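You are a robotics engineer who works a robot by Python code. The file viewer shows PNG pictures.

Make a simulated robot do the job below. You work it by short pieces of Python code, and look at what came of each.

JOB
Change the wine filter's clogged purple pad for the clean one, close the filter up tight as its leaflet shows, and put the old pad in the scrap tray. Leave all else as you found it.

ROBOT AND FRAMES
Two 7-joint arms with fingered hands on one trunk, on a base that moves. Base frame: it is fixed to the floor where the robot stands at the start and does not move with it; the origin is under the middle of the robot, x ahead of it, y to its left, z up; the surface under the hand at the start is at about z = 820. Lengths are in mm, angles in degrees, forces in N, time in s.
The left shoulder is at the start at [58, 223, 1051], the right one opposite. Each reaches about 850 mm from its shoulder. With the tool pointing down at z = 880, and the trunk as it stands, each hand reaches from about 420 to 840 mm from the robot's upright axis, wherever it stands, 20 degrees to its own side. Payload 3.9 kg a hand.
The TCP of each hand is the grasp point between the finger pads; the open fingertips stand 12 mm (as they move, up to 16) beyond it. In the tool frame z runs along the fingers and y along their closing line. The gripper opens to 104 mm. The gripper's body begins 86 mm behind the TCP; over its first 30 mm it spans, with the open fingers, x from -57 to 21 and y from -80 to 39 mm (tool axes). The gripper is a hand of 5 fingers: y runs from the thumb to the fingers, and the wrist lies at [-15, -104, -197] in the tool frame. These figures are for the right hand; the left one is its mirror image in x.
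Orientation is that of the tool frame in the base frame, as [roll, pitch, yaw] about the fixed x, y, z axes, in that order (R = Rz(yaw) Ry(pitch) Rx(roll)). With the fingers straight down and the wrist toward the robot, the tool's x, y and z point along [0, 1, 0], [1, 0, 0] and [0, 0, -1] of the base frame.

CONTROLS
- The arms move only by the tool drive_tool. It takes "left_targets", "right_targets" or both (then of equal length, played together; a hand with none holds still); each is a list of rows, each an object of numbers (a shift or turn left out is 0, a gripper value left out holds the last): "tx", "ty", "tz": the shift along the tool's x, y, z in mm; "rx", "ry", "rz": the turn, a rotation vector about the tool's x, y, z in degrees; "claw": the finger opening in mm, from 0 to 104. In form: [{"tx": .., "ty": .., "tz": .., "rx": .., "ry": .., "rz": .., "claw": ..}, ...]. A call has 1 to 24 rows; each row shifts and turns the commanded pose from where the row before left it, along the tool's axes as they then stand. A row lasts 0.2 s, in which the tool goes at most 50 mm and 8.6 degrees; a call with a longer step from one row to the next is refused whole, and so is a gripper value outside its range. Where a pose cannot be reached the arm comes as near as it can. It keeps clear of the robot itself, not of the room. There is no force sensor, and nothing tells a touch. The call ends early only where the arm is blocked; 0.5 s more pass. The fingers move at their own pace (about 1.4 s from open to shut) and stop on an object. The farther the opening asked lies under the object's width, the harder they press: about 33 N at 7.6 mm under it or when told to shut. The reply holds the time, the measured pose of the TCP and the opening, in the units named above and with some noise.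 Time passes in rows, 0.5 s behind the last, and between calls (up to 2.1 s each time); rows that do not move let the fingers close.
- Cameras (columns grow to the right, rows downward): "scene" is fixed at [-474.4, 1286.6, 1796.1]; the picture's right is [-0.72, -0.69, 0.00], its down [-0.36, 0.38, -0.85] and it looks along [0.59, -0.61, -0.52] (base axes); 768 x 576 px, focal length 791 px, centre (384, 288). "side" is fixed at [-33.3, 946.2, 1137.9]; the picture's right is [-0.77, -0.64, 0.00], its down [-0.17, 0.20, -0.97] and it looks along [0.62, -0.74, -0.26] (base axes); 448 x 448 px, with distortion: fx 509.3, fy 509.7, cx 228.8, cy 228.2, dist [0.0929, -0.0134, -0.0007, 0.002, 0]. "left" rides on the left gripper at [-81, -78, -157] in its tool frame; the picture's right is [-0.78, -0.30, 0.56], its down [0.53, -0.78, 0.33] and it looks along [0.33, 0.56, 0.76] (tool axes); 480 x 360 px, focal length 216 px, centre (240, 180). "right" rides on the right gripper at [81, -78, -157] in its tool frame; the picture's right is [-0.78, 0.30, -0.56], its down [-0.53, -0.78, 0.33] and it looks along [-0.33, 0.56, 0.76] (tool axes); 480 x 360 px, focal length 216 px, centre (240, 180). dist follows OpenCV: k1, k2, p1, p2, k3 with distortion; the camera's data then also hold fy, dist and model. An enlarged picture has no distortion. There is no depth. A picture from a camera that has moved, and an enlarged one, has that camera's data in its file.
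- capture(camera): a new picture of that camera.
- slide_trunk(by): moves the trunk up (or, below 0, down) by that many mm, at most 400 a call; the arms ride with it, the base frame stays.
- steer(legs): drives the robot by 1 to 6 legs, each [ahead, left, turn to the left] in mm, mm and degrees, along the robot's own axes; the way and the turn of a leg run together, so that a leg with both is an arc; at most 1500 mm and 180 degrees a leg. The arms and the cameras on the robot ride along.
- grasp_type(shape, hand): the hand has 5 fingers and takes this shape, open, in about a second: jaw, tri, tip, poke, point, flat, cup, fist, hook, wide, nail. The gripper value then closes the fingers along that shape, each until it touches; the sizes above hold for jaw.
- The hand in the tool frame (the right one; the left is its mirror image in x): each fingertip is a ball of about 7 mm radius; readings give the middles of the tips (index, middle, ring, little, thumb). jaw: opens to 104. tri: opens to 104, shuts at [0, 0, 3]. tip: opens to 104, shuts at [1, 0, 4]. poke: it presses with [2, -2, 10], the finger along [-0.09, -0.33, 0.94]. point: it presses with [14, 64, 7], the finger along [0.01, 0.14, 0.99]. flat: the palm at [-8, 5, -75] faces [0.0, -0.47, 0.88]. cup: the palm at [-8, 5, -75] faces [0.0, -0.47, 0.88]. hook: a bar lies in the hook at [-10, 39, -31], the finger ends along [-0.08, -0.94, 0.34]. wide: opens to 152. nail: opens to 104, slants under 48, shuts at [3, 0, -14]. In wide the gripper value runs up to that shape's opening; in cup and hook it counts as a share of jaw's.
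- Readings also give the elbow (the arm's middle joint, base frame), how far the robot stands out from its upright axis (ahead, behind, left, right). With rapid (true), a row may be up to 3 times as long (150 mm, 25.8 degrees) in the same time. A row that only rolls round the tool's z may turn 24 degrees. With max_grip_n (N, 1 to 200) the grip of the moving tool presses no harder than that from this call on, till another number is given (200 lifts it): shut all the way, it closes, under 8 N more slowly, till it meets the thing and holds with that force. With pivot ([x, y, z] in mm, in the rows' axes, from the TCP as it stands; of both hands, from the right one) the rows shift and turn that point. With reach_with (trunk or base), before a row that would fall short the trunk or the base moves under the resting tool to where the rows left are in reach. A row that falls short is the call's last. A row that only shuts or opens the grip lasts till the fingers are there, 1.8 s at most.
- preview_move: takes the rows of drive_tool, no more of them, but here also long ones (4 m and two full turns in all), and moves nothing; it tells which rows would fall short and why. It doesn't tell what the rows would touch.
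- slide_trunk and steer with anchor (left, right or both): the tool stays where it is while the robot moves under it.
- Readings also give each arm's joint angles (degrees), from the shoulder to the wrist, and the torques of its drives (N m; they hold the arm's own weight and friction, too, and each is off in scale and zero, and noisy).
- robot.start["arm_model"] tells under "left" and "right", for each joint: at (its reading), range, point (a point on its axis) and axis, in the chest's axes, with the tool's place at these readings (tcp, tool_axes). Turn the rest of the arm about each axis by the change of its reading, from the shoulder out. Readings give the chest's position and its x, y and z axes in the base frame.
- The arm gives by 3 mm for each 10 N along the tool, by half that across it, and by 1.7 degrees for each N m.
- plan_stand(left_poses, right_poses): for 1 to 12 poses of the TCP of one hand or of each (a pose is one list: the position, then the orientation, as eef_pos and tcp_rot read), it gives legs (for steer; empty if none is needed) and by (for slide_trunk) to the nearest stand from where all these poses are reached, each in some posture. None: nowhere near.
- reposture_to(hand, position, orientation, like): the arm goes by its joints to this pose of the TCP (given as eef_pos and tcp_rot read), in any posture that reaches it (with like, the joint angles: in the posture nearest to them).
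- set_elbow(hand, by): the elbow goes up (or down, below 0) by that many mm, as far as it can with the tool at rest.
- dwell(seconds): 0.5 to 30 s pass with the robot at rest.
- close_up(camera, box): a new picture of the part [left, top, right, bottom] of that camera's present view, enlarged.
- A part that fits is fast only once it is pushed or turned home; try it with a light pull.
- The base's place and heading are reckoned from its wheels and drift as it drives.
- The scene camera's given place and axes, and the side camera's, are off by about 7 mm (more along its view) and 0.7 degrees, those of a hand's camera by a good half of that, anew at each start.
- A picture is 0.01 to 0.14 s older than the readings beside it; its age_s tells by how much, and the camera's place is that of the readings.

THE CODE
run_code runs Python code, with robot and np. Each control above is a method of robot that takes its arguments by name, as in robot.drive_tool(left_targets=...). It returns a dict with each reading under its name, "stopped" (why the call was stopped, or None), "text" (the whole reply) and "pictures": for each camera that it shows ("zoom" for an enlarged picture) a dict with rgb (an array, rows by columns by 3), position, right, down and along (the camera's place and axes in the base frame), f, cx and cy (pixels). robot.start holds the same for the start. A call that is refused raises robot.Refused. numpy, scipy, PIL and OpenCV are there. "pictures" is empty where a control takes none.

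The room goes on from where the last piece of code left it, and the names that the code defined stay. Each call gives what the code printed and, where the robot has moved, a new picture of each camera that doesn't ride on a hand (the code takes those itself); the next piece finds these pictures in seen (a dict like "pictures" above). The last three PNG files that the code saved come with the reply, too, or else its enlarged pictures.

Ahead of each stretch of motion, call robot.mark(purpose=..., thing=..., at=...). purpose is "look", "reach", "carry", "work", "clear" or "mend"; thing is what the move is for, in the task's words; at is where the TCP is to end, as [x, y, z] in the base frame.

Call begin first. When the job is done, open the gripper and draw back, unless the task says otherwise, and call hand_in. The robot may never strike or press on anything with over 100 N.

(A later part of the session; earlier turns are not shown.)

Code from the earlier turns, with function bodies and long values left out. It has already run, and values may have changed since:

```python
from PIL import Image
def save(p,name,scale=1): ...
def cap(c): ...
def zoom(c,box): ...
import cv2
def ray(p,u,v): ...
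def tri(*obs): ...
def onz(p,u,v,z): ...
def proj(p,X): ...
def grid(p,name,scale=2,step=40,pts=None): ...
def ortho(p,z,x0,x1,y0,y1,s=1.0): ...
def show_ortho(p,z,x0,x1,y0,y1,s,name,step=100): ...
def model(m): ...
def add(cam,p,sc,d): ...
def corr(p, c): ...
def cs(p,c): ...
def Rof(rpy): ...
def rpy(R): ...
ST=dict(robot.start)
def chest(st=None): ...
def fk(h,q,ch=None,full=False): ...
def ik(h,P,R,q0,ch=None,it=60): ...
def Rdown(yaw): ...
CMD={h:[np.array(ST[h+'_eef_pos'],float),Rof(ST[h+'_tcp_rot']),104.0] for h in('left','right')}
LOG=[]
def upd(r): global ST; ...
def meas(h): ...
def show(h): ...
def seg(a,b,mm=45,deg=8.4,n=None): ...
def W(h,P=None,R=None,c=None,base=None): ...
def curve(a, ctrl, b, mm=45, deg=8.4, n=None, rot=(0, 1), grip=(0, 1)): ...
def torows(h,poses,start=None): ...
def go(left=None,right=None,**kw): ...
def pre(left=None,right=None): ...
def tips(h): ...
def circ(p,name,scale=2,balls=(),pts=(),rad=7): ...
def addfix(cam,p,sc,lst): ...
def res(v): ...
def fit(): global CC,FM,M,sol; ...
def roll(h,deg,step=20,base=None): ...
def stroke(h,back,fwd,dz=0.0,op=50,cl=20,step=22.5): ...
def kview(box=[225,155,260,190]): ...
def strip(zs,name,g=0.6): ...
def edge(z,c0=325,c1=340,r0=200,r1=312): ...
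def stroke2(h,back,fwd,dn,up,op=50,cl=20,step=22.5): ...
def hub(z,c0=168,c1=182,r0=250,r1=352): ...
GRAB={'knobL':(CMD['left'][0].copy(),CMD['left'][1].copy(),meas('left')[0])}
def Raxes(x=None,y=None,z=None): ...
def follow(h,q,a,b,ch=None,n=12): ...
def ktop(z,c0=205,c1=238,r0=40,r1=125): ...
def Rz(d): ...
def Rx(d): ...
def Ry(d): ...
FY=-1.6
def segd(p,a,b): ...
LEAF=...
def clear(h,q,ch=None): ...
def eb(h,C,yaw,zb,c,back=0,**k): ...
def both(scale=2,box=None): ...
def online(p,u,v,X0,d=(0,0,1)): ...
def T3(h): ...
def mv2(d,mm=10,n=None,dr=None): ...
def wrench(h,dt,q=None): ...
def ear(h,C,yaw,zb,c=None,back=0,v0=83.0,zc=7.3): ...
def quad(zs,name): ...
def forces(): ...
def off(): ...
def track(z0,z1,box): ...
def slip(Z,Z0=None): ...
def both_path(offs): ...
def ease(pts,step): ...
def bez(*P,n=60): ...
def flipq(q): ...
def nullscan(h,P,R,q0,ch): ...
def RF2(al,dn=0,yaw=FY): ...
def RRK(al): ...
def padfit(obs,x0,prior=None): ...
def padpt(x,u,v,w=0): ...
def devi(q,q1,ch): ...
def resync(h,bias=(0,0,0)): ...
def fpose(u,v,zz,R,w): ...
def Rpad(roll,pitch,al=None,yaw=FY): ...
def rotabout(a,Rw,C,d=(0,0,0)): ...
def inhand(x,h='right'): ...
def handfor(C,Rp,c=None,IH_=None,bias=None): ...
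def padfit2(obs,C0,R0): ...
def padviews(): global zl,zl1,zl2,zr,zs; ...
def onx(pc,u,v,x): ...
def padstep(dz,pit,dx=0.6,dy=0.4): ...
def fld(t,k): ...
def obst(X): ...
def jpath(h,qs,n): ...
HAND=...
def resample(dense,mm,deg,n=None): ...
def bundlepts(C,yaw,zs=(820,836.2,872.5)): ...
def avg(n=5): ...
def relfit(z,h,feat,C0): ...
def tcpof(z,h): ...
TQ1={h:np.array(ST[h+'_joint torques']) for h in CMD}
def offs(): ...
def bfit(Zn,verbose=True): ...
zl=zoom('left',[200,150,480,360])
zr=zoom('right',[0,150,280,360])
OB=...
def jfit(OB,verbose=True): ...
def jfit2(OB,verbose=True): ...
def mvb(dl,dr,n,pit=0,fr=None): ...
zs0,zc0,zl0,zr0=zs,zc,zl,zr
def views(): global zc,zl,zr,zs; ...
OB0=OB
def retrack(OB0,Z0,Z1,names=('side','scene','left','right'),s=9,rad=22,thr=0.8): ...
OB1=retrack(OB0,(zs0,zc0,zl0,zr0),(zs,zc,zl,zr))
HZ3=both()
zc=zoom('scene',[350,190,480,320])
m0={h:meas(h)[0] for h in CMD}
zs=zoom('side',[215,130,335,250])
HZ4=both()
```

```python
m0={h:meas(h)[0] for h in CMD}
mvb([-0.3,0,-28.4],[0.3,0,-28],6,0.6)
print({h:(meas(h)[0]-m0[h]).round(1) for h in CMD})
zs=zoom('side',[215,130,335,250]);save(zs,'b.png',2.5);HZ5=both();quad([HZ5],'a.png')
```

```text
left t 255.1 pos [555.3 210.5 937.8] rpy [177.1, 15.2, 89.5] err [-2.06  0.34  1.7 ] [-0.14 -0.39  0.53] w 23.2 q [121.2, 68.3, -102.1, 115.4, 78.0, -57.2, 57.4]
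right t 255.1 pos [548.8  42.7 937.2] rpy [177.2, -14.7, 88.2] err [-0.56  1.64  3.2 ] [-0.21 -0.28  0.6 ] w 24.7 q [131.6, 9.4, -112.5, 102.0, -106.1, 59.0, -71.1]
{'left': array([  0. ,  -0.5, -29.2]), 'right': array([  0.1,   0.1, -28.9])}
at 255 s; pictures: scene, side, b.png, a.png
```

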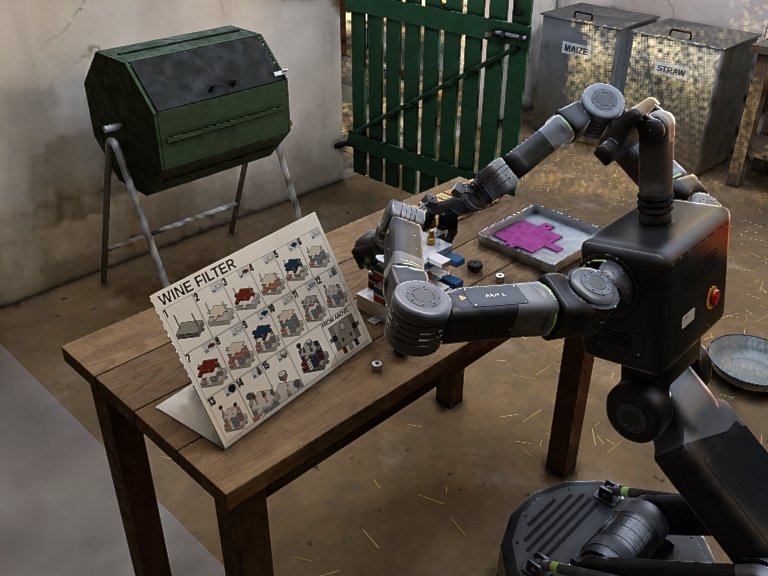

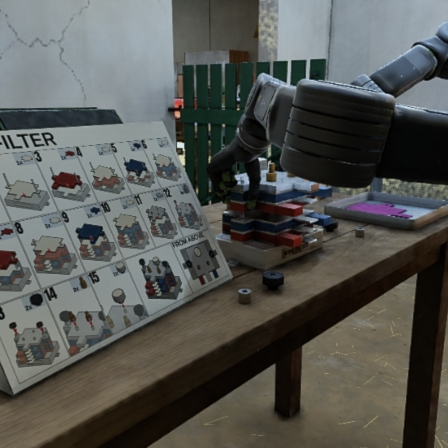

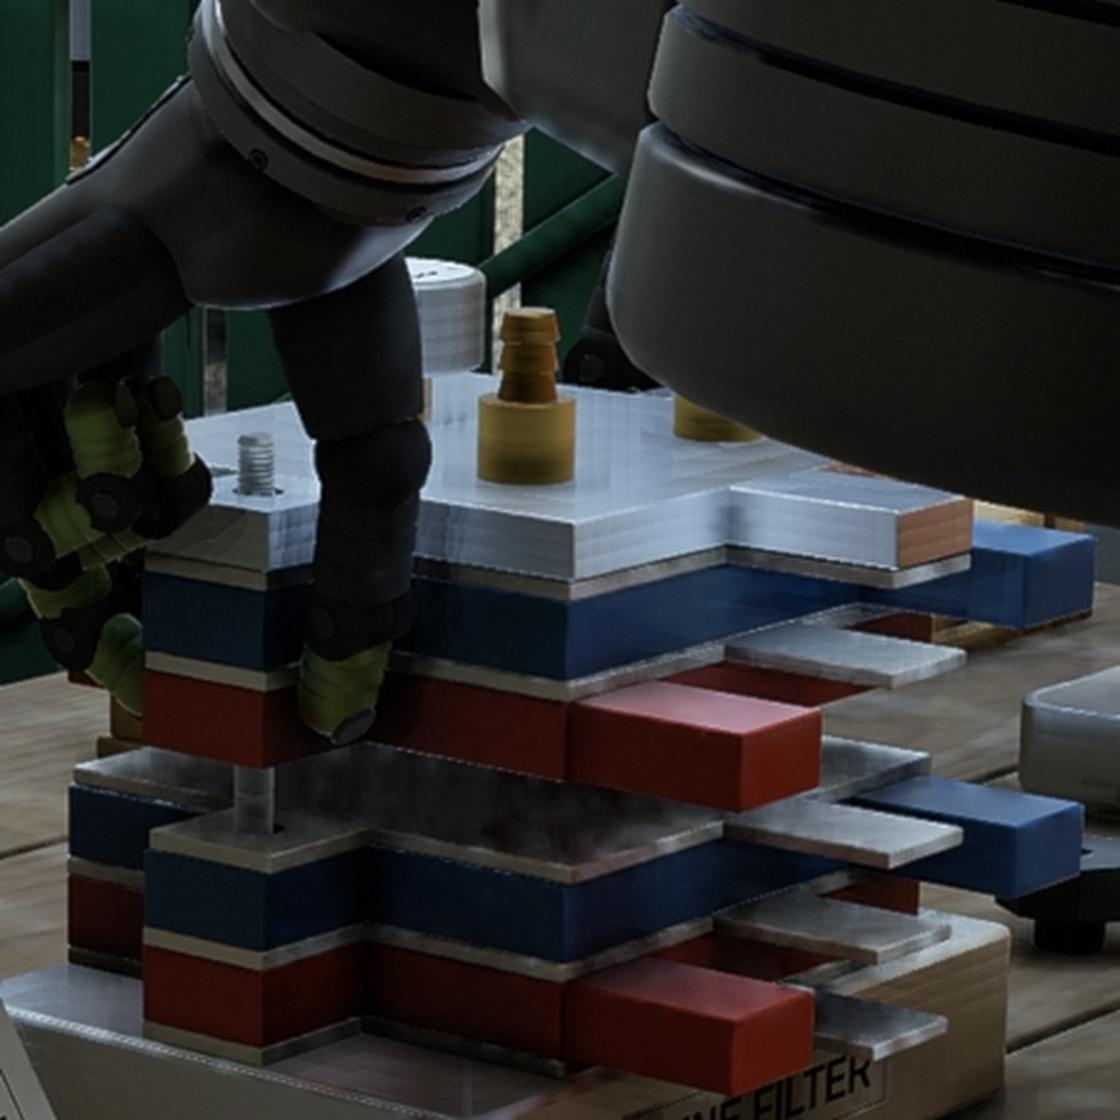

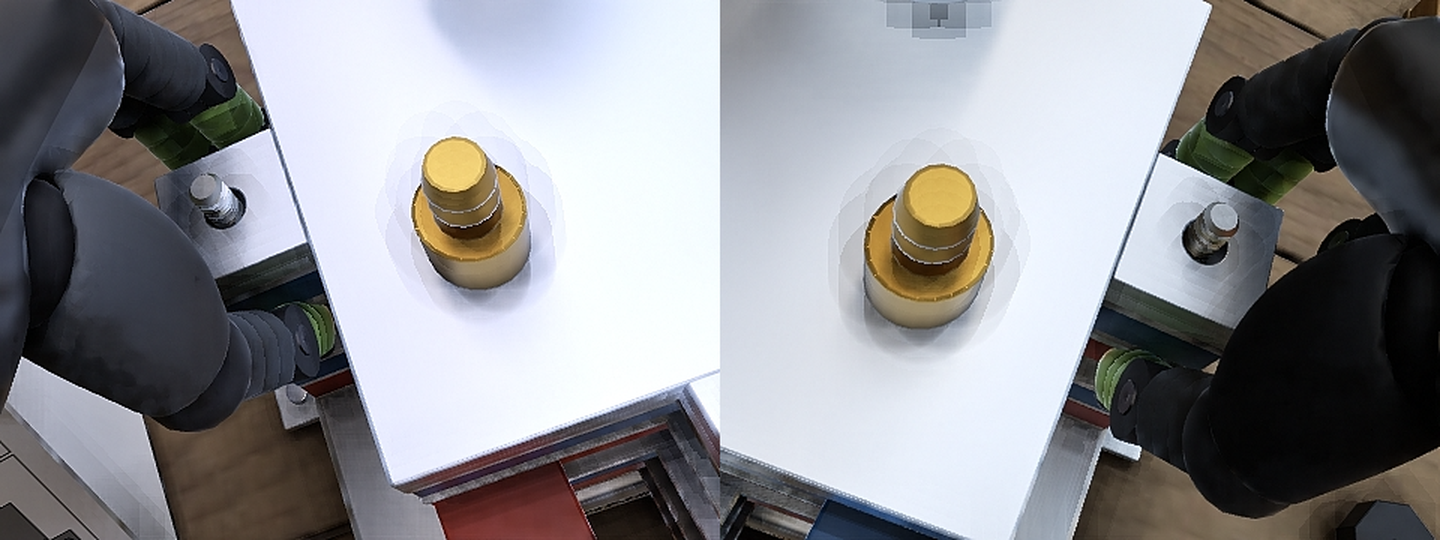

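```python
m0={h:meas(h)[0] for h in CMD}
P=both_path([[0,0,-d] for d in(6,12,16.5,19,20.8)])
go(**P)
print({h:(meas(h)[0]-m0[h]).round(1) for h in CMD})
zs=zoom('side',[215,150,335,270]);save(zs,'b.png',2.5)
for k,v in GRAB.items(): print(k,[np.round(x,1) if np.ndim(x)<2 else rpy(x).round(1) for x in v] if isinstance(v,(list,tuple)) and not isinstance(v[-1],tuple) else v)
```

```text
left t 256.6 pos [555.1 211.5 919.7] rpy [177.0, 15.2, 89.5] err [-2.26  1.34  4.4 ] [-0.14 -0.48  0.55] w 19.1 q [118.8, 68.7, -102.8, 115.7, 75.3, -55.2, 58.2]
right t 256.6 pos [548.8  41.3 919. ] rpy [177.2, -14.7, 88.0] err [-0.56  0.24  5.8 ] [-0.21 -0.28  0.4 ] w 20.6 q [129.8, 9.0, -113.8, 102.6, -109.1, 58.5, -68.6]
{'left': array([ -0.2,   1. , -18.1]), 'right': array([  0. ,  -1.4, -18.2])}
knobL [array([425. , 290. , 839.5]), array([180.,   0.,  90.]), array([424.1, 291. , 841.1])]
spL0 [array([552.6, 209.2, 967.8]), array([180.,   0.,  90.]), array([550.9, 209.4, 969.1])]
spL [array([425. , 360. , 831.4]), array([180.,   0.,  90.]), array([423.4, 359.8, 834.6])]
knobR [array([530., -95., 840.]), array([180.,   0.,  90.]), array([531.8, -95.9, 841.2])]
spR0 [array([545.4,  47. , 967.3]), array([180.,   0.,  90.]), array([545.2,  46.3, 968.5])]
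spR [array([455., -95., 831.]), array([180.,   0.,  90.]), array([455.4, -96.6, 833.9])]
at 257 s; pictures: scene, side, b.png
```

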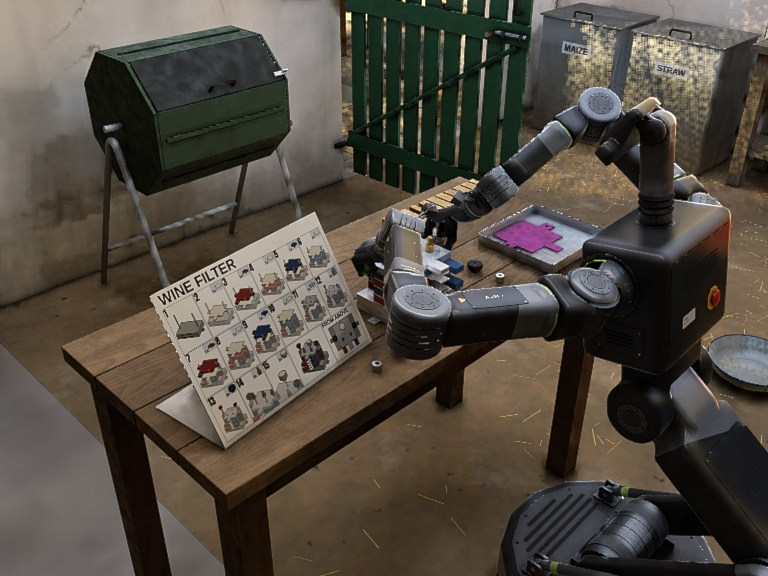

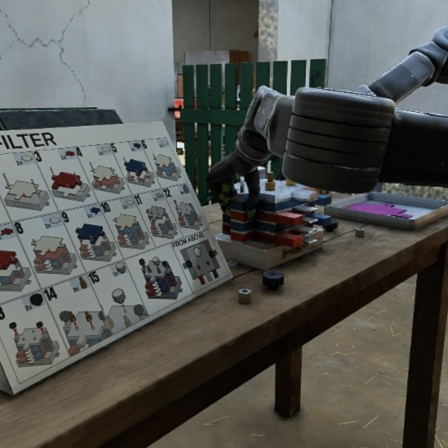

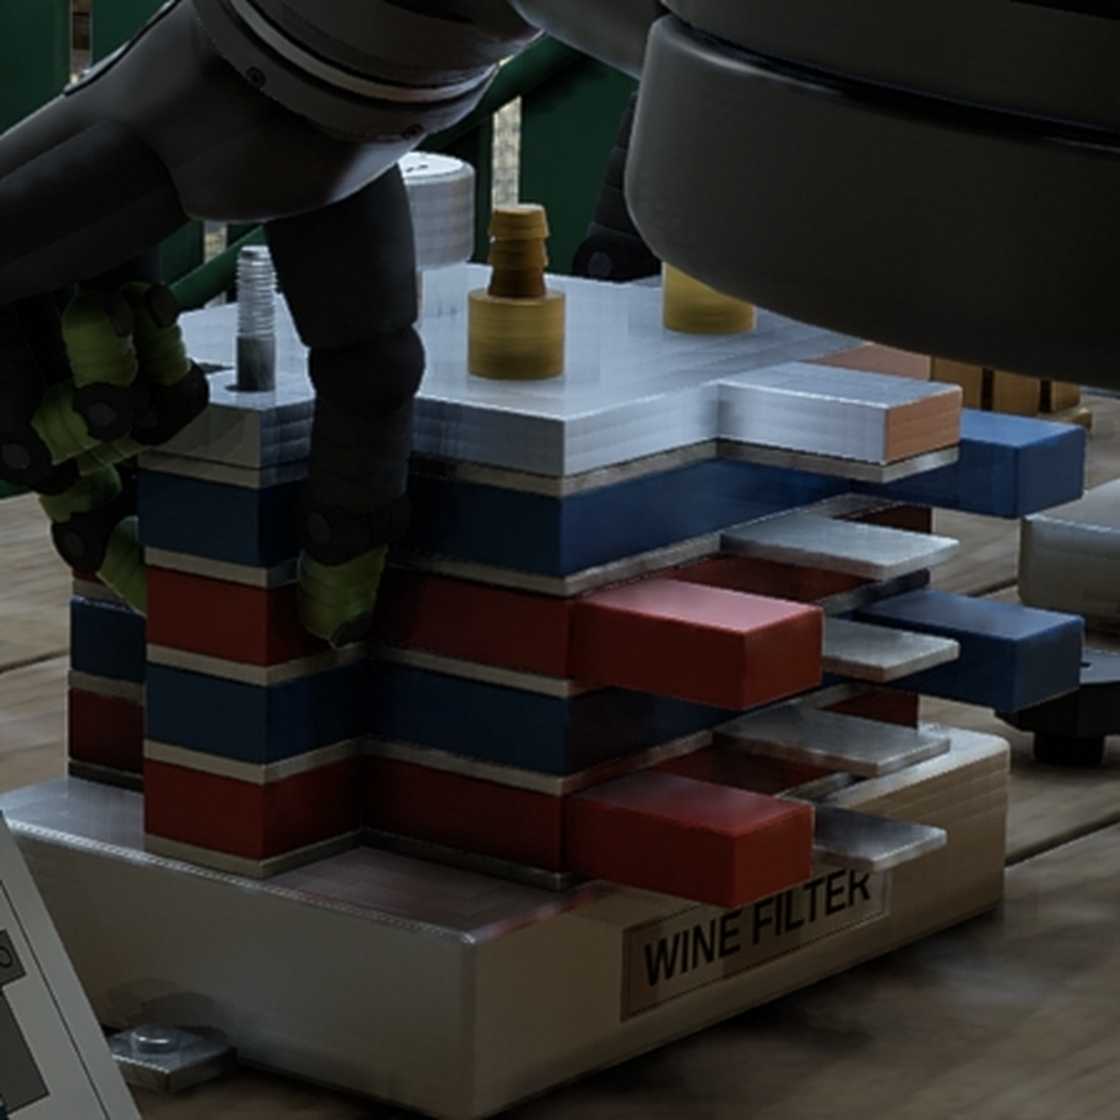

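```python
HANDL=HAND*[-1,1,1]
LA=np.array(LEAF)
la,lb=np.array([496,303,823.]),np.array([643,315,1083.])
def leafd(X):
    e1=(lb-la)/np.linalg.norm(lb-la);e2=np.array([-0.06,1,0]);e2=e2-e1*(e1@e2);e2/=np.linalg.norm(e2)
    d=X-la;s=np.clip(d@e1,0,np.linalg.norm(lb-la));t=np.clip(d@e2,0,400)
    return np.linalg.norm(d-s[:,None]*e1-t[:,None]*e2,axis=1).min()
def obst2(X):
    def box(lo,hi): return np.linalg.norm(np.maximum(0,np.maximum(np.array(lo)-X,X-np.array(hi))),axis=1).min()
    return np.round([box([443,60,820],[616,195,957]),box([534,28,820],[566,227,984]),box([505,75,820],[600,180,997]),leafd(X)])
SP={'left':np.array([423.4,359.8,834.6]),'right':np.array([455.4,-96.6,833.9])}
BI2={'left':np.array([-1.8,0.3,2.6]),'right':np.array([0,0.5,3.8])}
PP={}
for h,s in(('left',1),('right',-1)):
    a=W(h,c=46);zt=a[1][:,2]
    b=[a[0]-zt*22+[1,0,0],a[1],46];c=[a[0]-zt*52+[2,0,0],a[1],46]
    g=[SP[h]+[0,0,38]-BI2[h],Rdown(90),40]
    ctrl=[c[0]-zt*55,[430,310,1030],g[0]+[0,0,90]] if h=='left' else [c[0]-zt*45,[470,-70,1010],g[0]+[0,0,80]]
    PP[h]=[a,b,c]+curve(c,ctrl,g,n=8,rot=(0,0.8))
    q=np.array(ST[h+'_joint angles']);prev=CMD[h]
    for w in PP[h]:
        q,e=ik(h,w[0],w[1],q);X=w[0]+(HANDL if h=='left' else HAND)@w[1].T
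        print(w[0].round(0),q.round(0),round(e,1),obst2(X),round(np.linalg.norm(w[0]-prev[0])),clear(h,q)[:2]);prev=w
```

```text
[557. 210. 915.] [ 118.   68. -103.  114.   76.  -54.   57.] 0.0 [ 0.  0. 11. 13.] 0 (182, 170)
[557. 216. 937.] [ 120.   68. -102.  113.   79.  -57.   55.] 0.0 [ 1.  0. 17. 12.] 22 (192, 187)
[557. 224. 965.] [ 123.   68. -100.  111.   84.  -60.   51.] 0.0 [10.  0. 24. 12.] 30 (205, 212)
[541. 240. 992.] [127.  70. -99. 112.  86. -66.  48.] 0.0 [37.  2. 41. 12.] 35 (232, 246)
[ 514.  262. 1003.] [130.  74. -98. 115.  88. -71.  46.] 0.0 [61. 20. 63. 40.] 36 (261, 275)
[ 487.  285. 1002.] [132.  80. -97. 119.  88. -75.  43.] 0.0 [80. 41. 86. 52.] 36 (285, 297)
[461. 308. 992.] [133.  85. -97. 122.  87. -77.  40.] 0.0 [ 99.  69. 110.  67.] 36 (302, 313)
[442. 330. 970.] [132.  91. -98. 125.  85. -78.  36.] 0.0 [117.  96. 131.  72.] 36 (308, 319)
[431. 347. 941.] [ 130.   95. -100.  128.   81.  -76.   34.] 0.0 [133. 106. 144.  67.] 36 (303, 315)
[426. 356. 906.] [ 127.   98. -104.  129.   76.  -71.   33.] 0.0 [137. 116. 154.  54.] 36 (290, 306)
[425. 360. 870.] [ 124.  100. -108.  130.   71.  -65.   33.] 0.0 [140. 119. 157.  36.] 36 (273, 296)
[549.  41. 913.] [ 129.    9. -114.  102. -110.   58.  -68.] 0.0 [  0.   1.  13. 245.] 0 (379, 172)
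[549.  35. 934.] [ 131.   10. -113.  102. -107.   59.  -71.] 0.0 [  3.   2.  18. 252.] 22 (390, 189)
[549.  28. 963.] [ 134.   12. -111.  102. -103.   60.  -75.] 0.0 [ 11.   3.  26. 262.] 30 (405, 213)
[537.  11. 985.] [ 137.   14. -110.  104.  -98.   62.  -79.] 0.0 [ 35.   0.  44. 282.] 30 (425, 241)
[519. -13. 992.] [ 139.   18. -110.  108.  -96.   64.  -80.] 0.0 [ 59.  23.  69. 306.] 31 (450, 263)
[500. -37. 988.] [ 141.   21. -110.  114.  -96.   66.  -81.] 0.0 [ 81.  48.  94. 331.] 31 (472, 279)
[483. -59. 976.] [ 142.   23. -112.  119.  -96.   67.  -80.] 0.0 [101.  70. 116. 353.] 31 (489, 288)
[469. -77. 955.] [ 142.   25. -114.  123.  -99.   67.  -78.] 0.0 [119.  88. 132. 370.] 31 (498, 290)
[461. -89. 929.] [ 141.   25. -116.  127. -102.   68.  -76.] 0.0 [128.  95. 141. 379.] 31 (498, 283)
[456. -95. 899.] [ 138.   24. -119.  129. -108.   67.  -72.] 0.0 [131. 101. 146. 381.] 31 (494, 274)
[455. -97. 868.] [ 135.   23. -122.  130. -114.   67.  -67.] 0.0 [120. 103. 148. 380.] 31 (487, 265)
at 257 s; pictures: none, as the robot has not moved
```

```python
for h,s in(('left',1),('right',-1)):
    a=W(h,c=46);zt=a[1][:,2]
    b=[a[0]-zt*22+[1,0,0],a[1],46];c=[a[0]-zt*56+[2,0,0],a[1],46]
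    g=[SP[h]+[0,0,38]-BI2[h],Rdown(90),40]
    ctrl=[c[0]-zt*70,[425,310,1025],g[0]+[0,0,90]] if h=='left' else [c[0]-zt*65,[470,-70,1005],g[0]+[0,0,80]]
    PP[h]=[a,b,c]+curve(c,ctrl,g,n=8,rot=(0,0.8))
robot.mark(purpose='clear',thing='upper plates of the filter',at=[float(v) for v in PP['right'][2][0]])
go(left=PP['left'][:1],right=PP['right'][:1],max_grip_n=200)
robot.mark(purpose='reach',thing='spacers',at=[float(v) for v in SP['right']])
go(left=PP['left'][1:],right=PP['right'][1:])
Z=both()
def cyl(C,r,zs): return [np.array([C[0]+r*np.cos(t),C[1]+r*np.sin(t),z]) for z in zs for t in np.linspace(0,2*np.pi,9)[:-1]]
ims=[np.asarray(circ(cs(z,h),None,1.6,[tips(h)[i] for i in(0,1,4)],cyl(SP[h],9.7,[838.5]))) for z,h in zip(Z,('left','right'))]
Image.fromarray(np.hstack(ims)).save('a.png')
zs=zoom('side',[215,150,335,270]);save(zs,'b.png',2.5)
```

```text
left t 258.9 pos [555.1 210.7 918.1] rpy [177.1, 15.1, 89.5] err [-2.26  0.54  2.8 ] [-0.04 -0.39  0.53] w 47.0 q [118.4, 68.4, -102.8, 115.7, 75.0, -54.9, 58.5]
right t 258.9 pos [548.   42.9 916.3] rpy [177.3, -14.7, 88.1] err [-1.36  1.84  3.1 ] [-0.2  -0.19  0.52] w 46.0 q [129.6, 8.9, -113.8, 102.6, -109.3, 58.4, -68.5]
left t 262.1 pos [424.1 359.5 870.3] rpy [179.9, 0.1, 90.2] err [-1.1  0.   0.3] [-0.1 -0.1  0.2] w 40.5 q [119.7, 100.5, -102.0, 130.6, 72.5, -66.1, 33.4]
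right t 262.1 pos [457.4 -96.2 872.1] rpy [-179.9, 0.3, 90.4] err [2.  0.9 4. ] [-0.3  0.1  0.4] w 40.5 q [136.5, 23.1, -120.8, 129.6, -111.2, 66.9, -69.3]
at 262 s; pictures: scene, side, a.png, b.png
```

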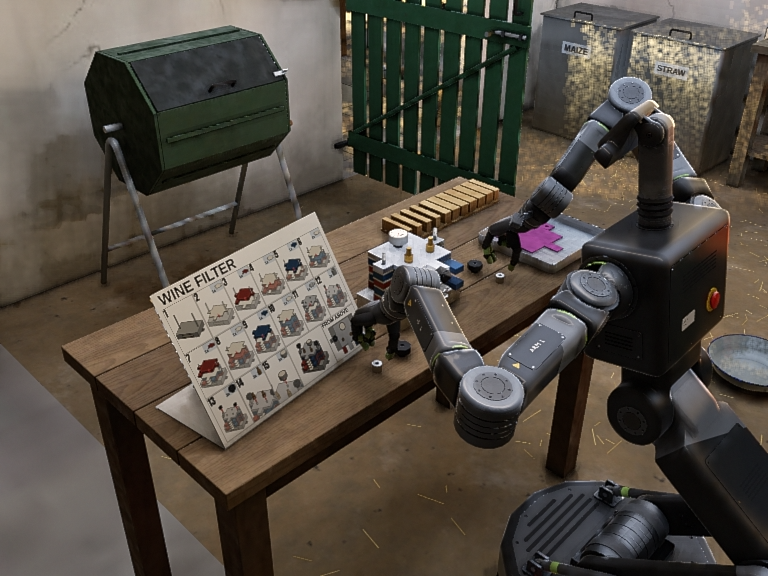

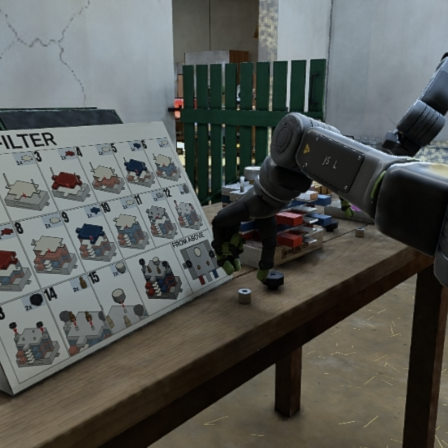

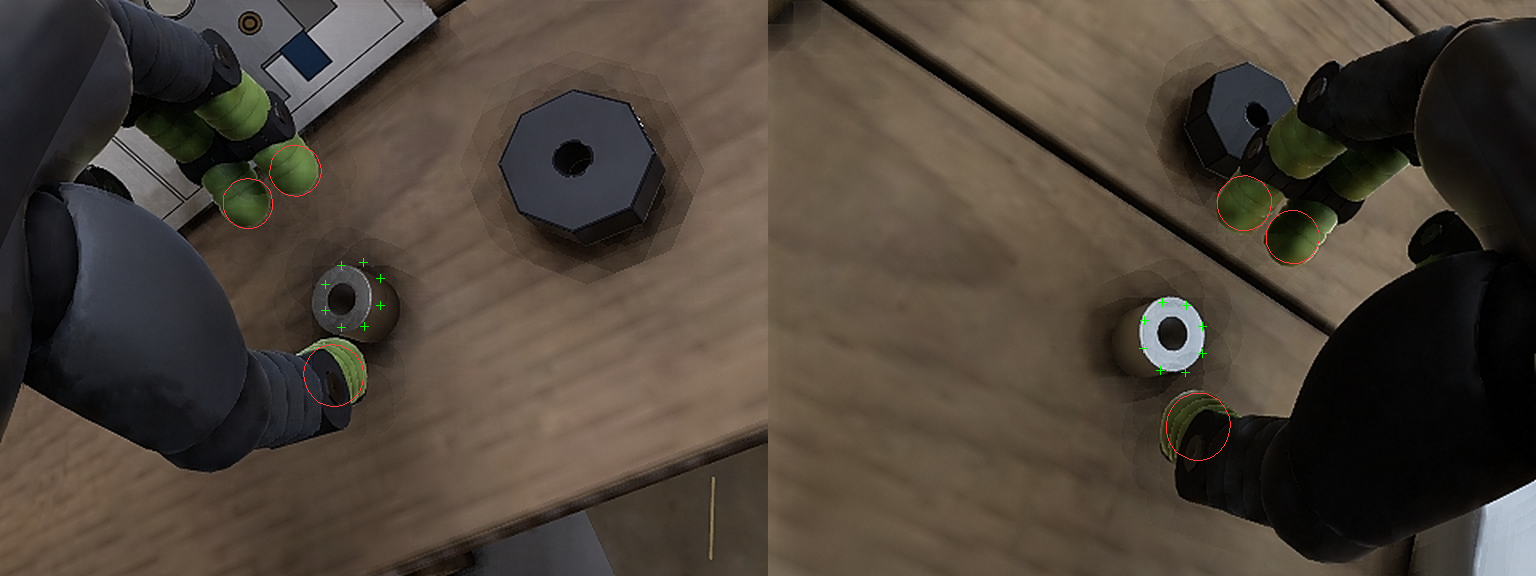

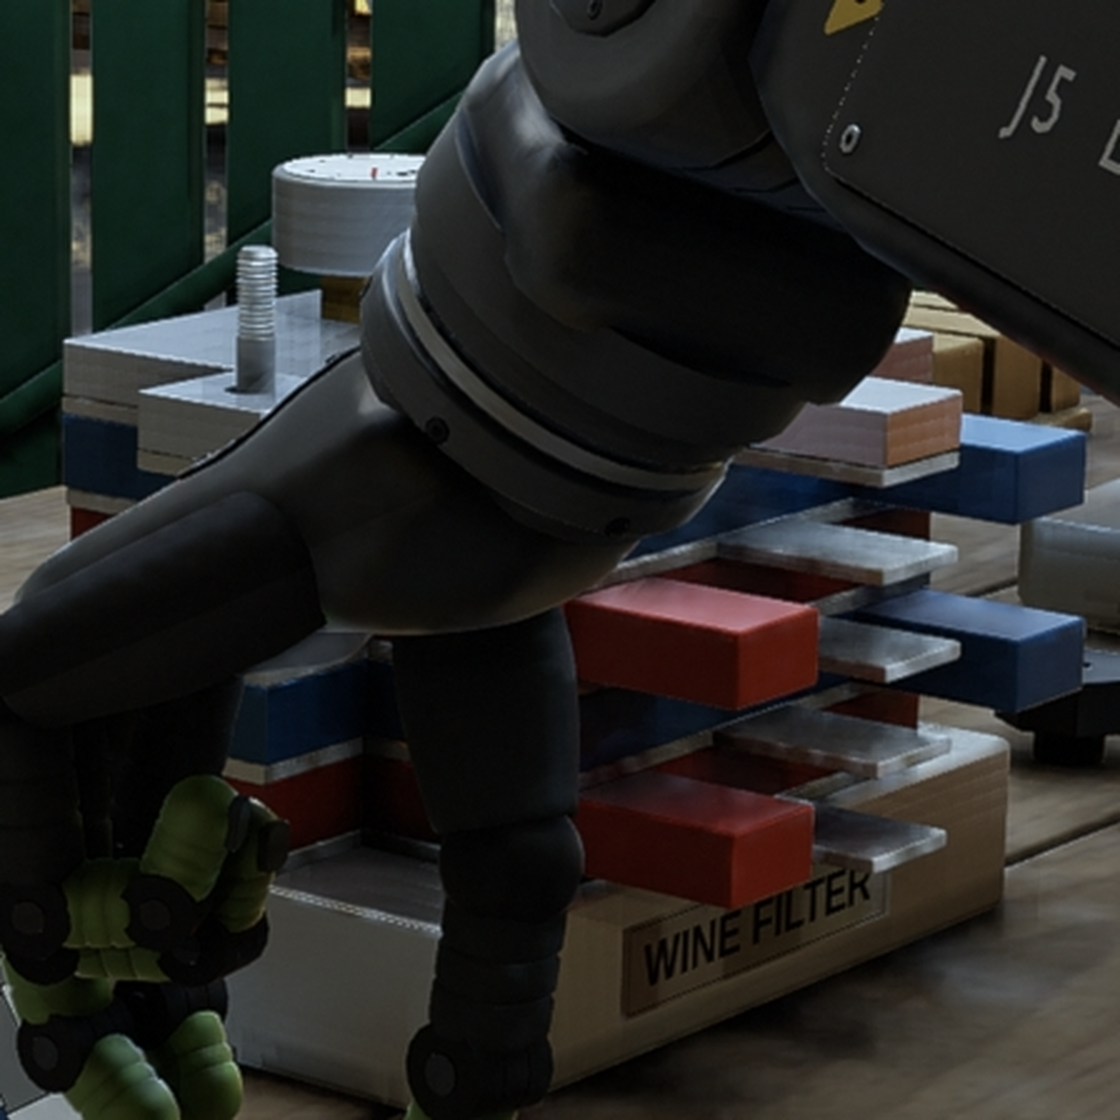

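```python
a=cs(Z[0],'left');b=cs(Z[1],'right')
SPm={'left':onz(a,341/1.6,299/1.6,838.8),'right':onz(b,404/1.6,334/1.6,838.8)}
KNm={'left':onz(a,573/1.6,158/1.6,845),'right':onz(b,488/1.6,116/1.6,845)}
print(SPm,KNm)
V=[onz(a,u/1.6,v/1.6,844)-KNm['left'] for u,v in((574,90),(629,103),(654,156),(631,210),(575,231),(521,216),(501,163),(521,115))]
print('left knob vertices',[(round(np.degrees(np.arctan2(v[1],v[0])),1),round(np.linalg.norm(v[:2]),1)) for v in V])
V=[onz(b,(u-768)/1.6,v/1.6,844)-KNm['right'] for u,v in((1247,62),(1284,83),(1213,80),(1204,121),(1222,155))]
print('right knob vertices',[(round(np.degrees(np.arctan2(v[1],v[0])),1),round(np.linalg.norm(v[:2]),1)) for v in V])
for i,t in enumerate(LOG[:31]):
    print(i,fld(t,'t'),'L',fld(t,'left_eef_pos'),fld(t,'left_tcp_rot')[2],fld(t,'left_grip_width'),np.round(fld(t,'left_joint angles')).astype(int),'R',fld(t,'right_eef_pos'),fld(t,'right_tcp_rot')[2],fld(t,'right_grip_width'),np.round(fld(t,'right_joint angles')).astype(int),fld(t,'robot x, y, heading'))
```

```text
{'left': array([423.93, 363.43, 838.8 ]), 'right': array([455.8 , -95.61, 838.8 ])} {'left': array([423.1 , 288.91, 845.  ]), 'right': array([528.13, -91.71, 845.  ])}
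left knob vertices [(np.float64(-28.7), np.float64(18.7)), (np.float64(-72.6), np.float64(18.6)), (np.float64(-120.9), np.float64(18.0)), (np.float64(-165.4), np.float64(18.6)), (np.float64(151.8), np.float64(18.2)), (np.float64(108.6), np.float64(19.0)), (np.float64(59.7), np.float64(18.4)), (np.float64(16.3), np.float64(19.0))]
right knob vertices [(np.float64(30.1), np.float64(19.2)), (np.float64(-15.4), np.float64(19.6)), (np.float64(82.2), np.float64(17.6)), (np.float64(130.3), np.float64(19.1)), (np.float64(165.1), np.float64(19.4))]
0 4.8 L [546.6, 209.2, 1026.6] -23.7 60.7 [ 107   33  -66   56  119 -112  -74] R [434.9, -35.5, 1069.4] 90.0 104.0 [ 115   21  -63  112 -103  114  -97] [-0.5, 1.9, -0.1]
1 5.9 L [551.2, 211.9, 994.9] -23.5 45.4 [ 104   34  -68   58  119 -108  -76] R [435.1, -35.3, 1069.3] 90.0 104.0 [ 115   21  -63  112 -103  114  -97] [-0.5, 1.9, -0.1]
2 7.0 L [551.7, 210.1, 992.6] -23.4 28.3 [ 104   34  -68   58  119 -108  -76] R [435.3, -34.8, 1069.2] 90.0 104.0 [ 115   21  -63  112 -103  114  -97] [-0.5, 2.0, -0.1]
3 9.5 L [551.3, 207.9, 994.3] 156.0 27.5 [ 124   30 -100   92   79 -112  119] R [434.6, -35.4, 1069.2] 90.0 104.0 [ 114   21  -64  112 -104  113  -98] [-0.6, 1.9, -0.1]
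4 16.1 L [550.8, 207.9, 994.8] -159.0 26.7 [ 132   14 -125   67  111 -114  148] R [434.8, -36.5, 1069.7] 90.0 104.0 [ 113   21  -63  112 -104  114  -98] [-0.6, 1.8, -0.1]
5 23.3 L [549.9, 207.4, 995.5] -158.7 25.1 [ 133   14 -126   67  112 -114  148] R [435.1, -36.7, 1070.1] 90.0 103.8 [ 114   21  -63  112 -104  114  -98] [-0.5, 1.8, -0.1]
6 30.6 L [551.7, 209.5, 996.7] -159.2 24.8 [ 133   14 -125   67  111 -114  148] R [435.1, -36.1, 1069.7] 90.0 103.8 [ 114   21  -63  112 -104  114  -97] [-0.6, 1.9, -0.1]
7 36.9 L [552.6, 211.0, 997.3] -158.7 25.8 [ 131   14 -124   67  110 -115  148] R [434.8, -36.0, 1069.7] 90.0 103.8 [ 113   21  -63  112 -104  114  -97] [-0.6, 1.9, -0.1]
8 43.1 L [551.8, 210.9, 997.8] -158.9 25.1 [ 134   14 -126   67  112 -114  148] R [433.5, -34.7, 1070.1] 90.0 103.8 [ 115   21  -64  112 -103  113  -97] [-0.6, 1.9, -0.1]
9 43.9 L [550.8, 211.3, 998.3] -158.9 24.8 [ 134   14 -126   67  112 -115  147] R [433.8, -34.5, 1069.9] 90.0 103.8 [ 115   22  -64  112 -103  113  -97] [-0.5, 1.9, -0.1]
10 51.3 L [551.4, 209.8, 1002.9] -158.7 25.5 [ 132   14 -124   66  110 -115  148] R [435.8, -35.8, 1069.2] 90.0 103.8 [ 113   21  -63  112 -104  114  -98] [-0.5, 1.9, -0.1]
11 55.6 L [423.6, 290.2, 848.0] 90.3 26.3 [ 134   79 -126  137   59  -65   66] R [434.7, -34.8, 1070.5] 90.0 103.8 [ 115   21  -62  111 -104  115  -98] [-0.5, 1.9, -0.1]
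12 56.3 L [424.1, 291.0, 841.1] 90.3 26.4 [ 133   78 -127  137   57  -64   66] R [435.2, -35.0, 1070.1] 90.0 103.8 [ 115   21  -62  111 -104  115  -98] [-0.5, 1.9, -0.1]
13 58.6 L [425.0, 290.1, 878.4] 90.3 48.5 [ 137   79 -122  136   65  -68   63] R [435.8, -36.9, 1070.1] 90.0 103.8 [ 115   21  -62  111 -104  115  -98] [-0.5, 1.9, -0.1]
14 60.4 L [551.7, 209.5, 991.9] 90.3 38.6 [ 133   49 -108  106   82  -71   59] R [436.0, -36.6, 1070.1] 90.0 103.8 [ 114   21  -63  112 -104  115  -98] [-0.5, 1.9, -0.1]
15 62.1 L [550.9, 209.4, 969.1] 90.3 14.7 [ 133   49 -111  108   80  -68   61] R [435.9, -37.0, 1070.1] 90.0 103.8 [ 114   21  -62  111 -104  115  -98] [-0.5, 1.9, -0.1]
16 63.4 L [552.0, 208.4, 1006.1] 90.4 12.6 [ 135   48 -108  105   84  -72   58] R [435.6, -37.0, 1070.2] 90.0 103.8 [ 114   21  -62  111 -104  115  -98] [-0.5, 1.9, -0.1]
17 66.1 L [423.4, 359.8, 834.6] 90.3 11.9 [ 124   91 -118  130   61  -60   48] R [435.6, -36.8, 1070.3] 90.0 103.8 [ 114   21  -62  111 -104  115  -98] [-0.5, 1.9, -0.1]
18 68.0 L [439.1, 330.1, 982.7] 90.4 36.2 [ 139   80 -107  125   82  -79   46] R [436.3, -37.2, 1069.8] 90.0 103.8 [ 113   21  -63  112 -104  114  -98] [-0.5, 1.9, -0.1]
19 71.5 L [439.9, 330.0, 983.3] 90.3 36.2 [ 145   79 -112  125   83  -78   46] R [549.3, 47.3, 1019.4] 21.0 50.9 [ 128  -15 -106   49  -85  114  -58] [-0.5, 1.9, -0.1]
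20 74.0 L [439.8, 330.1, 983.3] 90.3 36.2 [ 146   79 -111  125   84  -79   46] R [547.8, 47.0, 992.7] 21.1 23.0 [ 127  -14 -105   53  -86  113  -54] [-0.5, 1.9, -0.1]
21 75.9 L [439.2, 330.2, 983.7] 90.4 36.2 [ 150   79 -114  125   85  -79   46] R [547.7, 46.7, 994.2] 146.1 25.0 [ 116   20  -84   85  -84   65 -168] [-0.4, 2.0, -0.1]
22 81.3 L [439.1, 329.9, 983.8] 90.3 36.2 [ 148   79 -113  125   85  -79   46] R [547.6, 44.9, 994.2] 146.0 25.5 [ 114   20  -83   85  -86   66 -168] [-0.4, 1.9, -0.1]
23 86.8 L [439.2, 330.3, 983.6] 90.4 36.2 [ 147   79 -111  125   84  -79   46] R [548.1, 45.4, 994.3] 146.2 25.3 [ 114   20  -84   85  -85   65 -168] [-0.4, 2.0, -0.1]
24 92.3 L [438.9, 329.9, 983.9] 90.3 36.2 [ 147   79 -112  125   84  -79   46] R [547.8, 44.8, 994.2] 145.9 25.9 [ 115   20  -84   84  -85   65 -168] [-0.4, 1.9, -0.1]
25 97.9 L [438.8, 330.0, 983.9] 90.4 36.2 [ 147   79 -112  125   84  -79   46] R [548.8, 46.2, 996.2] 145.9 25.5 [ 115   20  -84   84  -85   65 -168] [-0.5, 2.0, -0.1]
26 103.3 L [439.4, 330.2, 983.7] 90.4 36.2 [ 148   79 -112  125   85  -80   46] R [549.0, 46.1, 996.3] 146.0 23.6 [ 115   20  -83   85  -85   66 -168] [-0.4, 1.9, -0.1]
27 108.7 L [439.2, 329.9, 983.8] 90.4 36.2 [ 146   79 -111  125   84  -79   46] R [549.5, 44.7, 995.9] 146.0 25.3 [ 114   20  -83   84  -85   66 -169] [-0.4, 1.9, -0.1]
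28 114.1 L [439.1, 329.9, 983.8] 90.3 36.2 [ 142   79 -108  125   83  -79   46] R [549.6, 44.6, 997.5] 146.5 25.3 [ 114   20  -84   84  -85   65 -169] [-0.4, 1.9, -0.1]
29 119.5 L [439.0, 330.1, 983.8] 90.3 36.2 [ 145   79 -110  125   84  -79   46] R [548.8, 45.5, 997.9] 146.9 23.5 [ 114   20  -83   84  -85   66 -170] [-0.5, 2.0, -0.1]
30 125.1 L [439.1, 330.0, 983.9] 90.3 36.2 [ 144   79 -108  125   84  -80   46] R [548.0, 45.5, 998.7] 146.4 26.2 [ 114   20  -83   84  -84   66 -169] [-0.5, 1.9, -0.1]
at 262 s; pictures: none, as the robot has not moved
```

```python
SPt={'left':np.array([423.7,361.2,834.0]),'right':np.array([455.8,-96.2,834.0])}
P={}
for h in SPt:
    bias=meas(h)[0]-CMD[h][0]
    if h=='left': bias=bias+[0,0,1]
    if h=='right': bias=bias+[-0.7,0,0]
    g=[SPt[h]-bias,Rdown(90),34]
    P[h]=[[g[0]+[0,0,18],g[1],37],[g[0]+[0,0,5],g[1],34],g,[g[0],g[1],4]]
robot.mark(purpose='reach',thing='spacers',at=[float(v) for v in SPt['left']])
go(**P,max_grip_n=15)
Z=both();SZ0=Z;S0m={h:meas(h) for h in CMD}
ims=[np.asarray(circ(cs(z,h),None,1.6,[tips(h)[i] for i in(0,1,4)],cyl(meas(h)[0],9.7,[838.8]))) for z,h in zip(Z,('left','right'))]
Image.fromarray(np.hstack(ims)).save('a.png')
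zs=zoom('side',[220,265,270,315]);save(zs,'b.png',1.5)
```

```text
left t 264.8 pos [421.3 360.8 832.4] rpy [179.9, 0.1, 90.2] err [-3.5 -0.4 -0.3] [-0.1 -0.1  0.2] w 12.4 q [115.2, 101.2, -106.2, 130.7, 66.4, -59.3, 35.3]
right t 264.8 pos [456.  -96.6 835.7] rpy [-179.9, 0.4, 90.4] err [1.5 0.5 5.7] [-0.4  0.1  0.4] w 11.7 q [131.3, 21.6, -123.5, 130.2, -118.7, 67.4, -64.3]
at 265 s; pictures: scene, side, a.png, b.png
```

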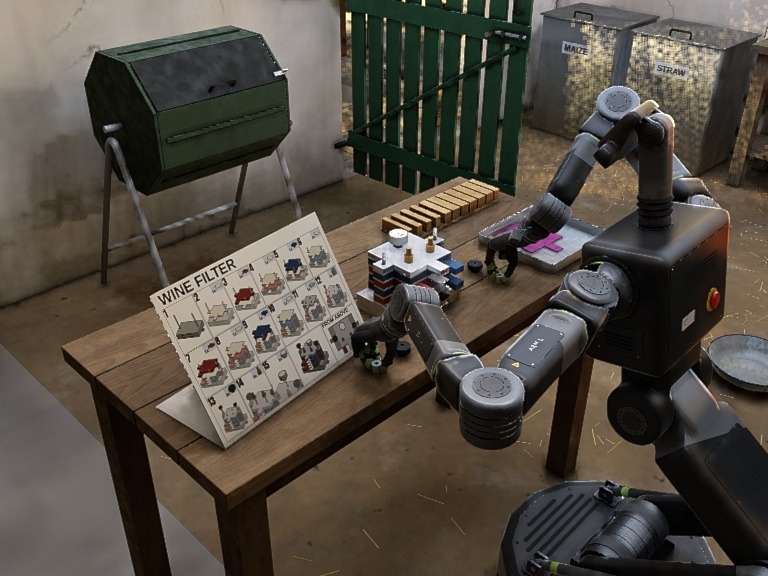

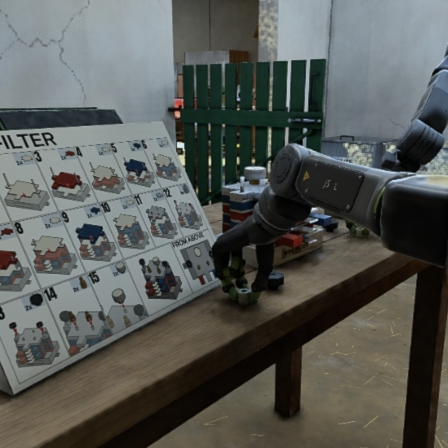

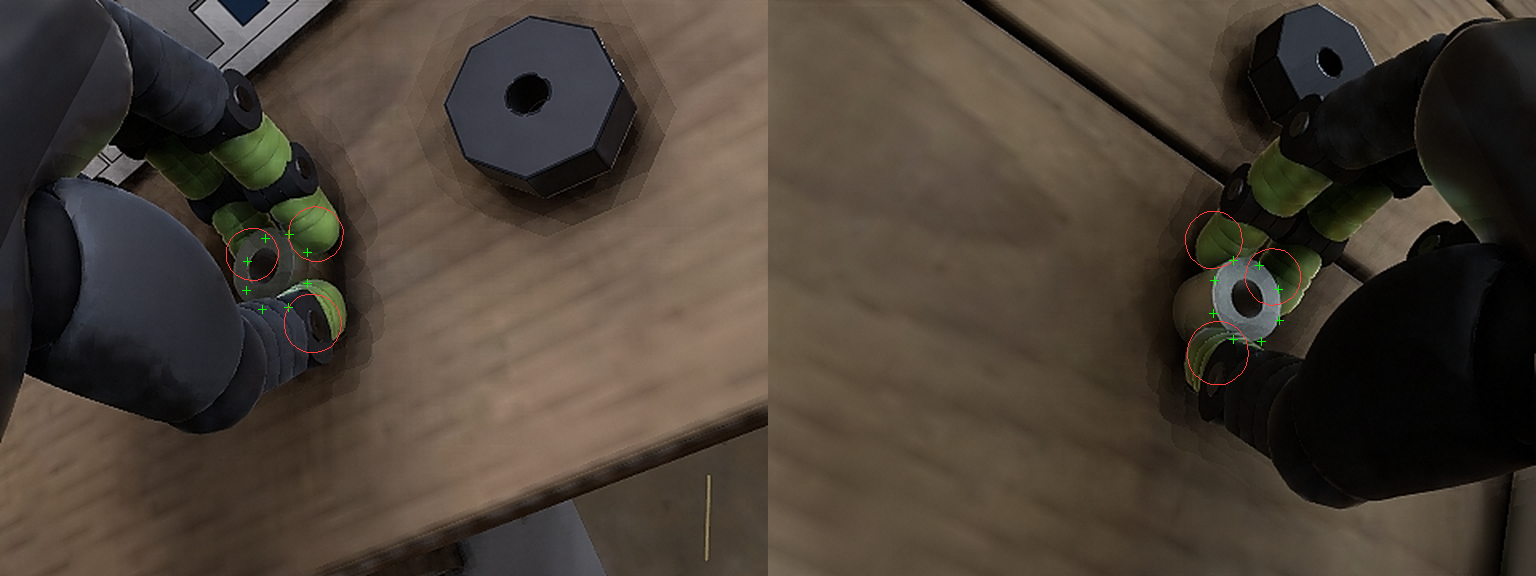

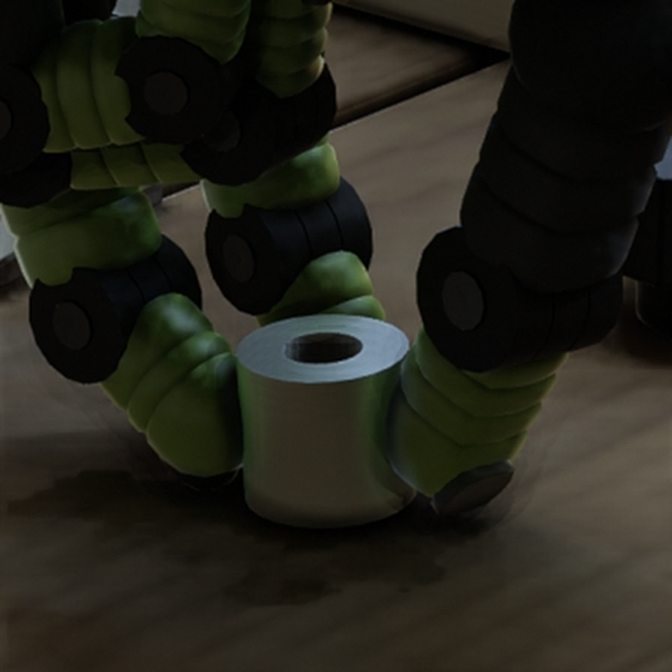

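```python
ROD={'left':np.array([552,209.4,983.5]),'right':np.array([546.8,45.8,983.5])}
YW={'left':60,'right':120};P={}
for h,dz,bi in(('left',22,[-2.5,0.7,1.2]),('right',25,[0,1.2,3.8])):
    g=[ROD[h]+[0,0,dz]-bi,Rdown(YW[h]),4]
    a=W(h,CMD[h][0]+[0,0,14])
    ctrl=[a[0]+[0,0,130],[465,275,1050],g[0]+[-25,15,35]] if h=='left' else [a[0]+[0,0,130],[500,-30,1050],g[0]+[-12,-22,35]]
    P[h]=[a]+curve(a,ctrl,g,n=10,rot=(0.2,0.9))
    q=np.array(ST[h+'_joint angles']);prev=CMD[h]
    for w in P[h]:
        q,e=ik(h,w[0],w[1],q);X=w[0]+(HANDL if h=='left' else HAND)@w[1].T
        print(w[0].round(0),q.round(0),round(e,1),obst2(X),round(np.linalg.norm(w[0]-prev[0])),clear(h,q)[:2]);prev=w
pre(**P)
```

```text
[425. 361. 847.] [ 116.  100. -105.  130.   69.  -61.   34.] 0.0 [135. 121. 158.  25.] 14 (262, 292)
[426. 359. 879.] [ 119.  100. -100.  129.   74.  -67.   33.] 0.0 [140. 118. 156.  40.] 32 (277, 298)
[429. 353. 910.] [122.  97. -97. 129.  78. -72.  33.] 0.0 [134. 112. 150.  53.] 32 (289, 304)
[435. 343. 939.] [124.  94. -94. 126.  83. -75.  29.] 0.0 [124.  97. 135.  62.] 32 (298, 311)
[443. 329. 967.] [126.  90. -91. 124.  88. -77.  26.] 0.0 [110.  84. 118.  69.] 32 (302, 315)
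[455. 311. 991.] [128.  85. -90. 120.  92. -79.  24.] 0.0 [ 92.  69. 104.  71.] 32 (301, 316)
[ 470.  290. 1010.] [128.  80. -89. 117.  94. -79.  22.] 0.0 [78. 45. 81. 69.] 32 (295, 312)
[ 488.  268. 1023.] [128.  74. -89. 113.  96. -78.  20.] 0.0 [68. 30. 57. 64.] 32 (282, 304)
[ 510.  245. 1027.] [127.  69. -89. 109.  98. -76.  17.] 0.0 [61. 32. 36. 61.] 32 (262, 290)
[ 533.  224. 1022.] [125.  64. -90. 104.  99. -73.  13.] 0.0 [54. 27. 16. 70.] 32 (237, 269)
[ 554.  209. 1004.] [123.  61. -91. 102.  97. -70.  14.] 0.0 [36.  9.  0. 67.] 32 (212, 242)
[454. -97. 844.] [ 132.   22. -123.  130. -117.   68.  -65.] 0.0 [110. 103. 148. 373.] 14 (481, 259)
[455. -96. 873.] [ 136.   23. -120.  129. -111.   67.  -69.] 0.0 [121. 101. 147. 380.] 30 (487, 266)
[458. -92. 903.] [ 139.   23. -118.  128. -105.   68.  -73.] 0.0 [128.  97. 143. 378.] 30 (491, 273)
[463. -85. 931.] [ 142.   25. -116.  125. -101.   66.  -82.] 0.0 [119.  85. 131. 369.] 30 (497, 282)
[470. -74. 958.] [ 143.   25. -113.  122.  -96.   65.  -90.] 0.0 [111.  74. 117. 357.] 30 (499, 290)
[479. -61. 982.] [ 144.   25. -111.  117.  -92.   64.  -99.] 0.0 [ 95.  64. 105. 342.] 30 (495, 295)
[ 490.  -44. 1003.] [ 143.   23. -109.  112.  -89.   63. -107.] 0.0 [ 82.  43.  89. 323.] 29 (487, 298)
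[ 504.  -23. 1019.] [ 142.   21. -107.  106.  -86.   62. -114.] 0.0 [ 72.  31.  67. 300.] 29 (472, 296)
[ 520.    1. 1027.] [ 140.   18. -105.   99.  -84.   61. -122.] 0.0 [ 64.  32.  44. 273.] 29 (451, 287)
[ 535.   25. 1023.] [ 137.   14. -104.   93.  -83.   60. -128.] 0.0 [ 55.  28.  20. 243.] 29 (426, 270)
[ 547.   45. 1005.] [ 135.   10. -105.   90.  -85.   58. -127.] 0.0 [ 37.  10.   0. 220.] 29 (399, 243)
every row is in reach
left fingertips at the last pose, as now bent (base frame): [[555.0, 197.0, 1003.0], [569.0, 210.0, 1002.0], [558.0, 234.0, 1066.0], [564.0, 243.0, 1071.0], [540.0, 214.0, 1004.0]]
right fingertips at the last pose, as now bent (base frame): [[554.0, 62.0, 1005.0], [560.0, 46.0, 1005.0], [553.0, 22.0, 1069.0], [558.0, 12.0, 1075.0], [536.0, 41.0, 1007.0]]
at 265 s; pictures: scene, side
```

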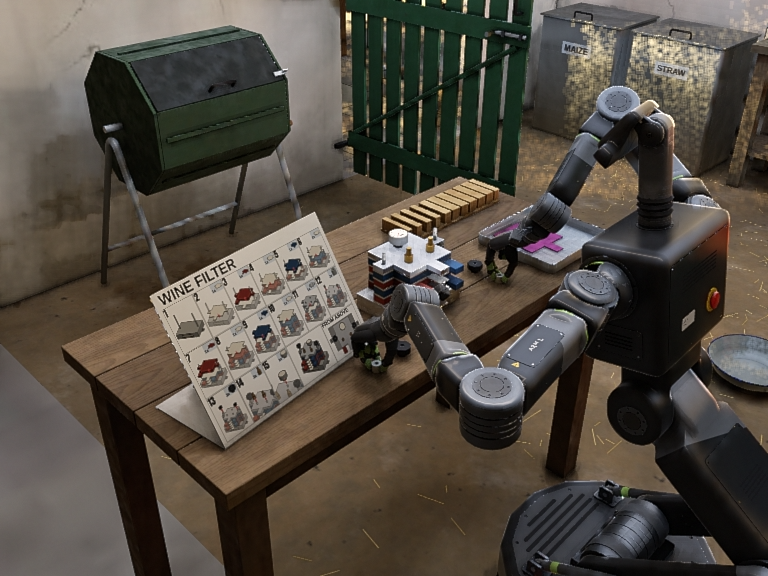

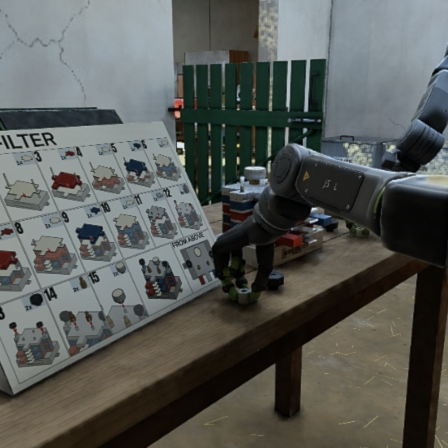

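```python
robot.mark(purpose='carry',thing='spacers',at=[551.0,209.4,969.0])
go(**P)
def spviews(boxL=[215,195,295,255],boxR=[175,205,255,265]):
    global Z,zs,zs2,zc
    Z=[zoom('left',boxL),zoom('right',boxR)]
    ims=[np.asarray(circ(cs(z,h),None,1.6,[],[ROD[h],ROD[h]-[0,0,10],ROD[h]-[0,0,20]])) for z,h in zip(Z,('left','right'))]
    Image.fromarray(np.hstack(ims)).save('a.png')
    zs=zoom('side',[222,150,262,190]);zs2=zoom('side',[273,142,313,182])
    ims=[np.asarray(circ(cs(z,'side'),None,1.6,[],[ROD[h]])) for z,h in zip((zs,zs2),('left','right'))]
    im=np.hstack(ims).astype(float);Image.fromarray((255*(im/255)**0.7).astype(np.uint8)).save('b.png')
    zc=zoom('scene',[365,205,455,272]);circ(cs(zc,'scene'),'c.png',2,[],list(ROD.values()))
spviews()
```

```text
left t 267.6 pos [ 551.1  209.2 1005.8] rpy [179.7, 0.2, 60.3] err [-3.4  0.5  1.5] [-0.32 -0.16  0.3 ] w 12.2 q [118.4, 61.5, -86.7, 103.7, 94.7, -70.9, 14.9]
right t 267.6 pos [ 544.7   46.5 1010.8] rpy [-180.0, 0.4, 120.4] err [-2.1  1.9  6.1] [-0.35 -0.2   0.4 ] w 12.1 q [133.1, 10.6, -104.1, 90.0, -85.8, 58.8, -127.1]
at 268 s; pictures: scene, side, a.png, b.png, c.png
```

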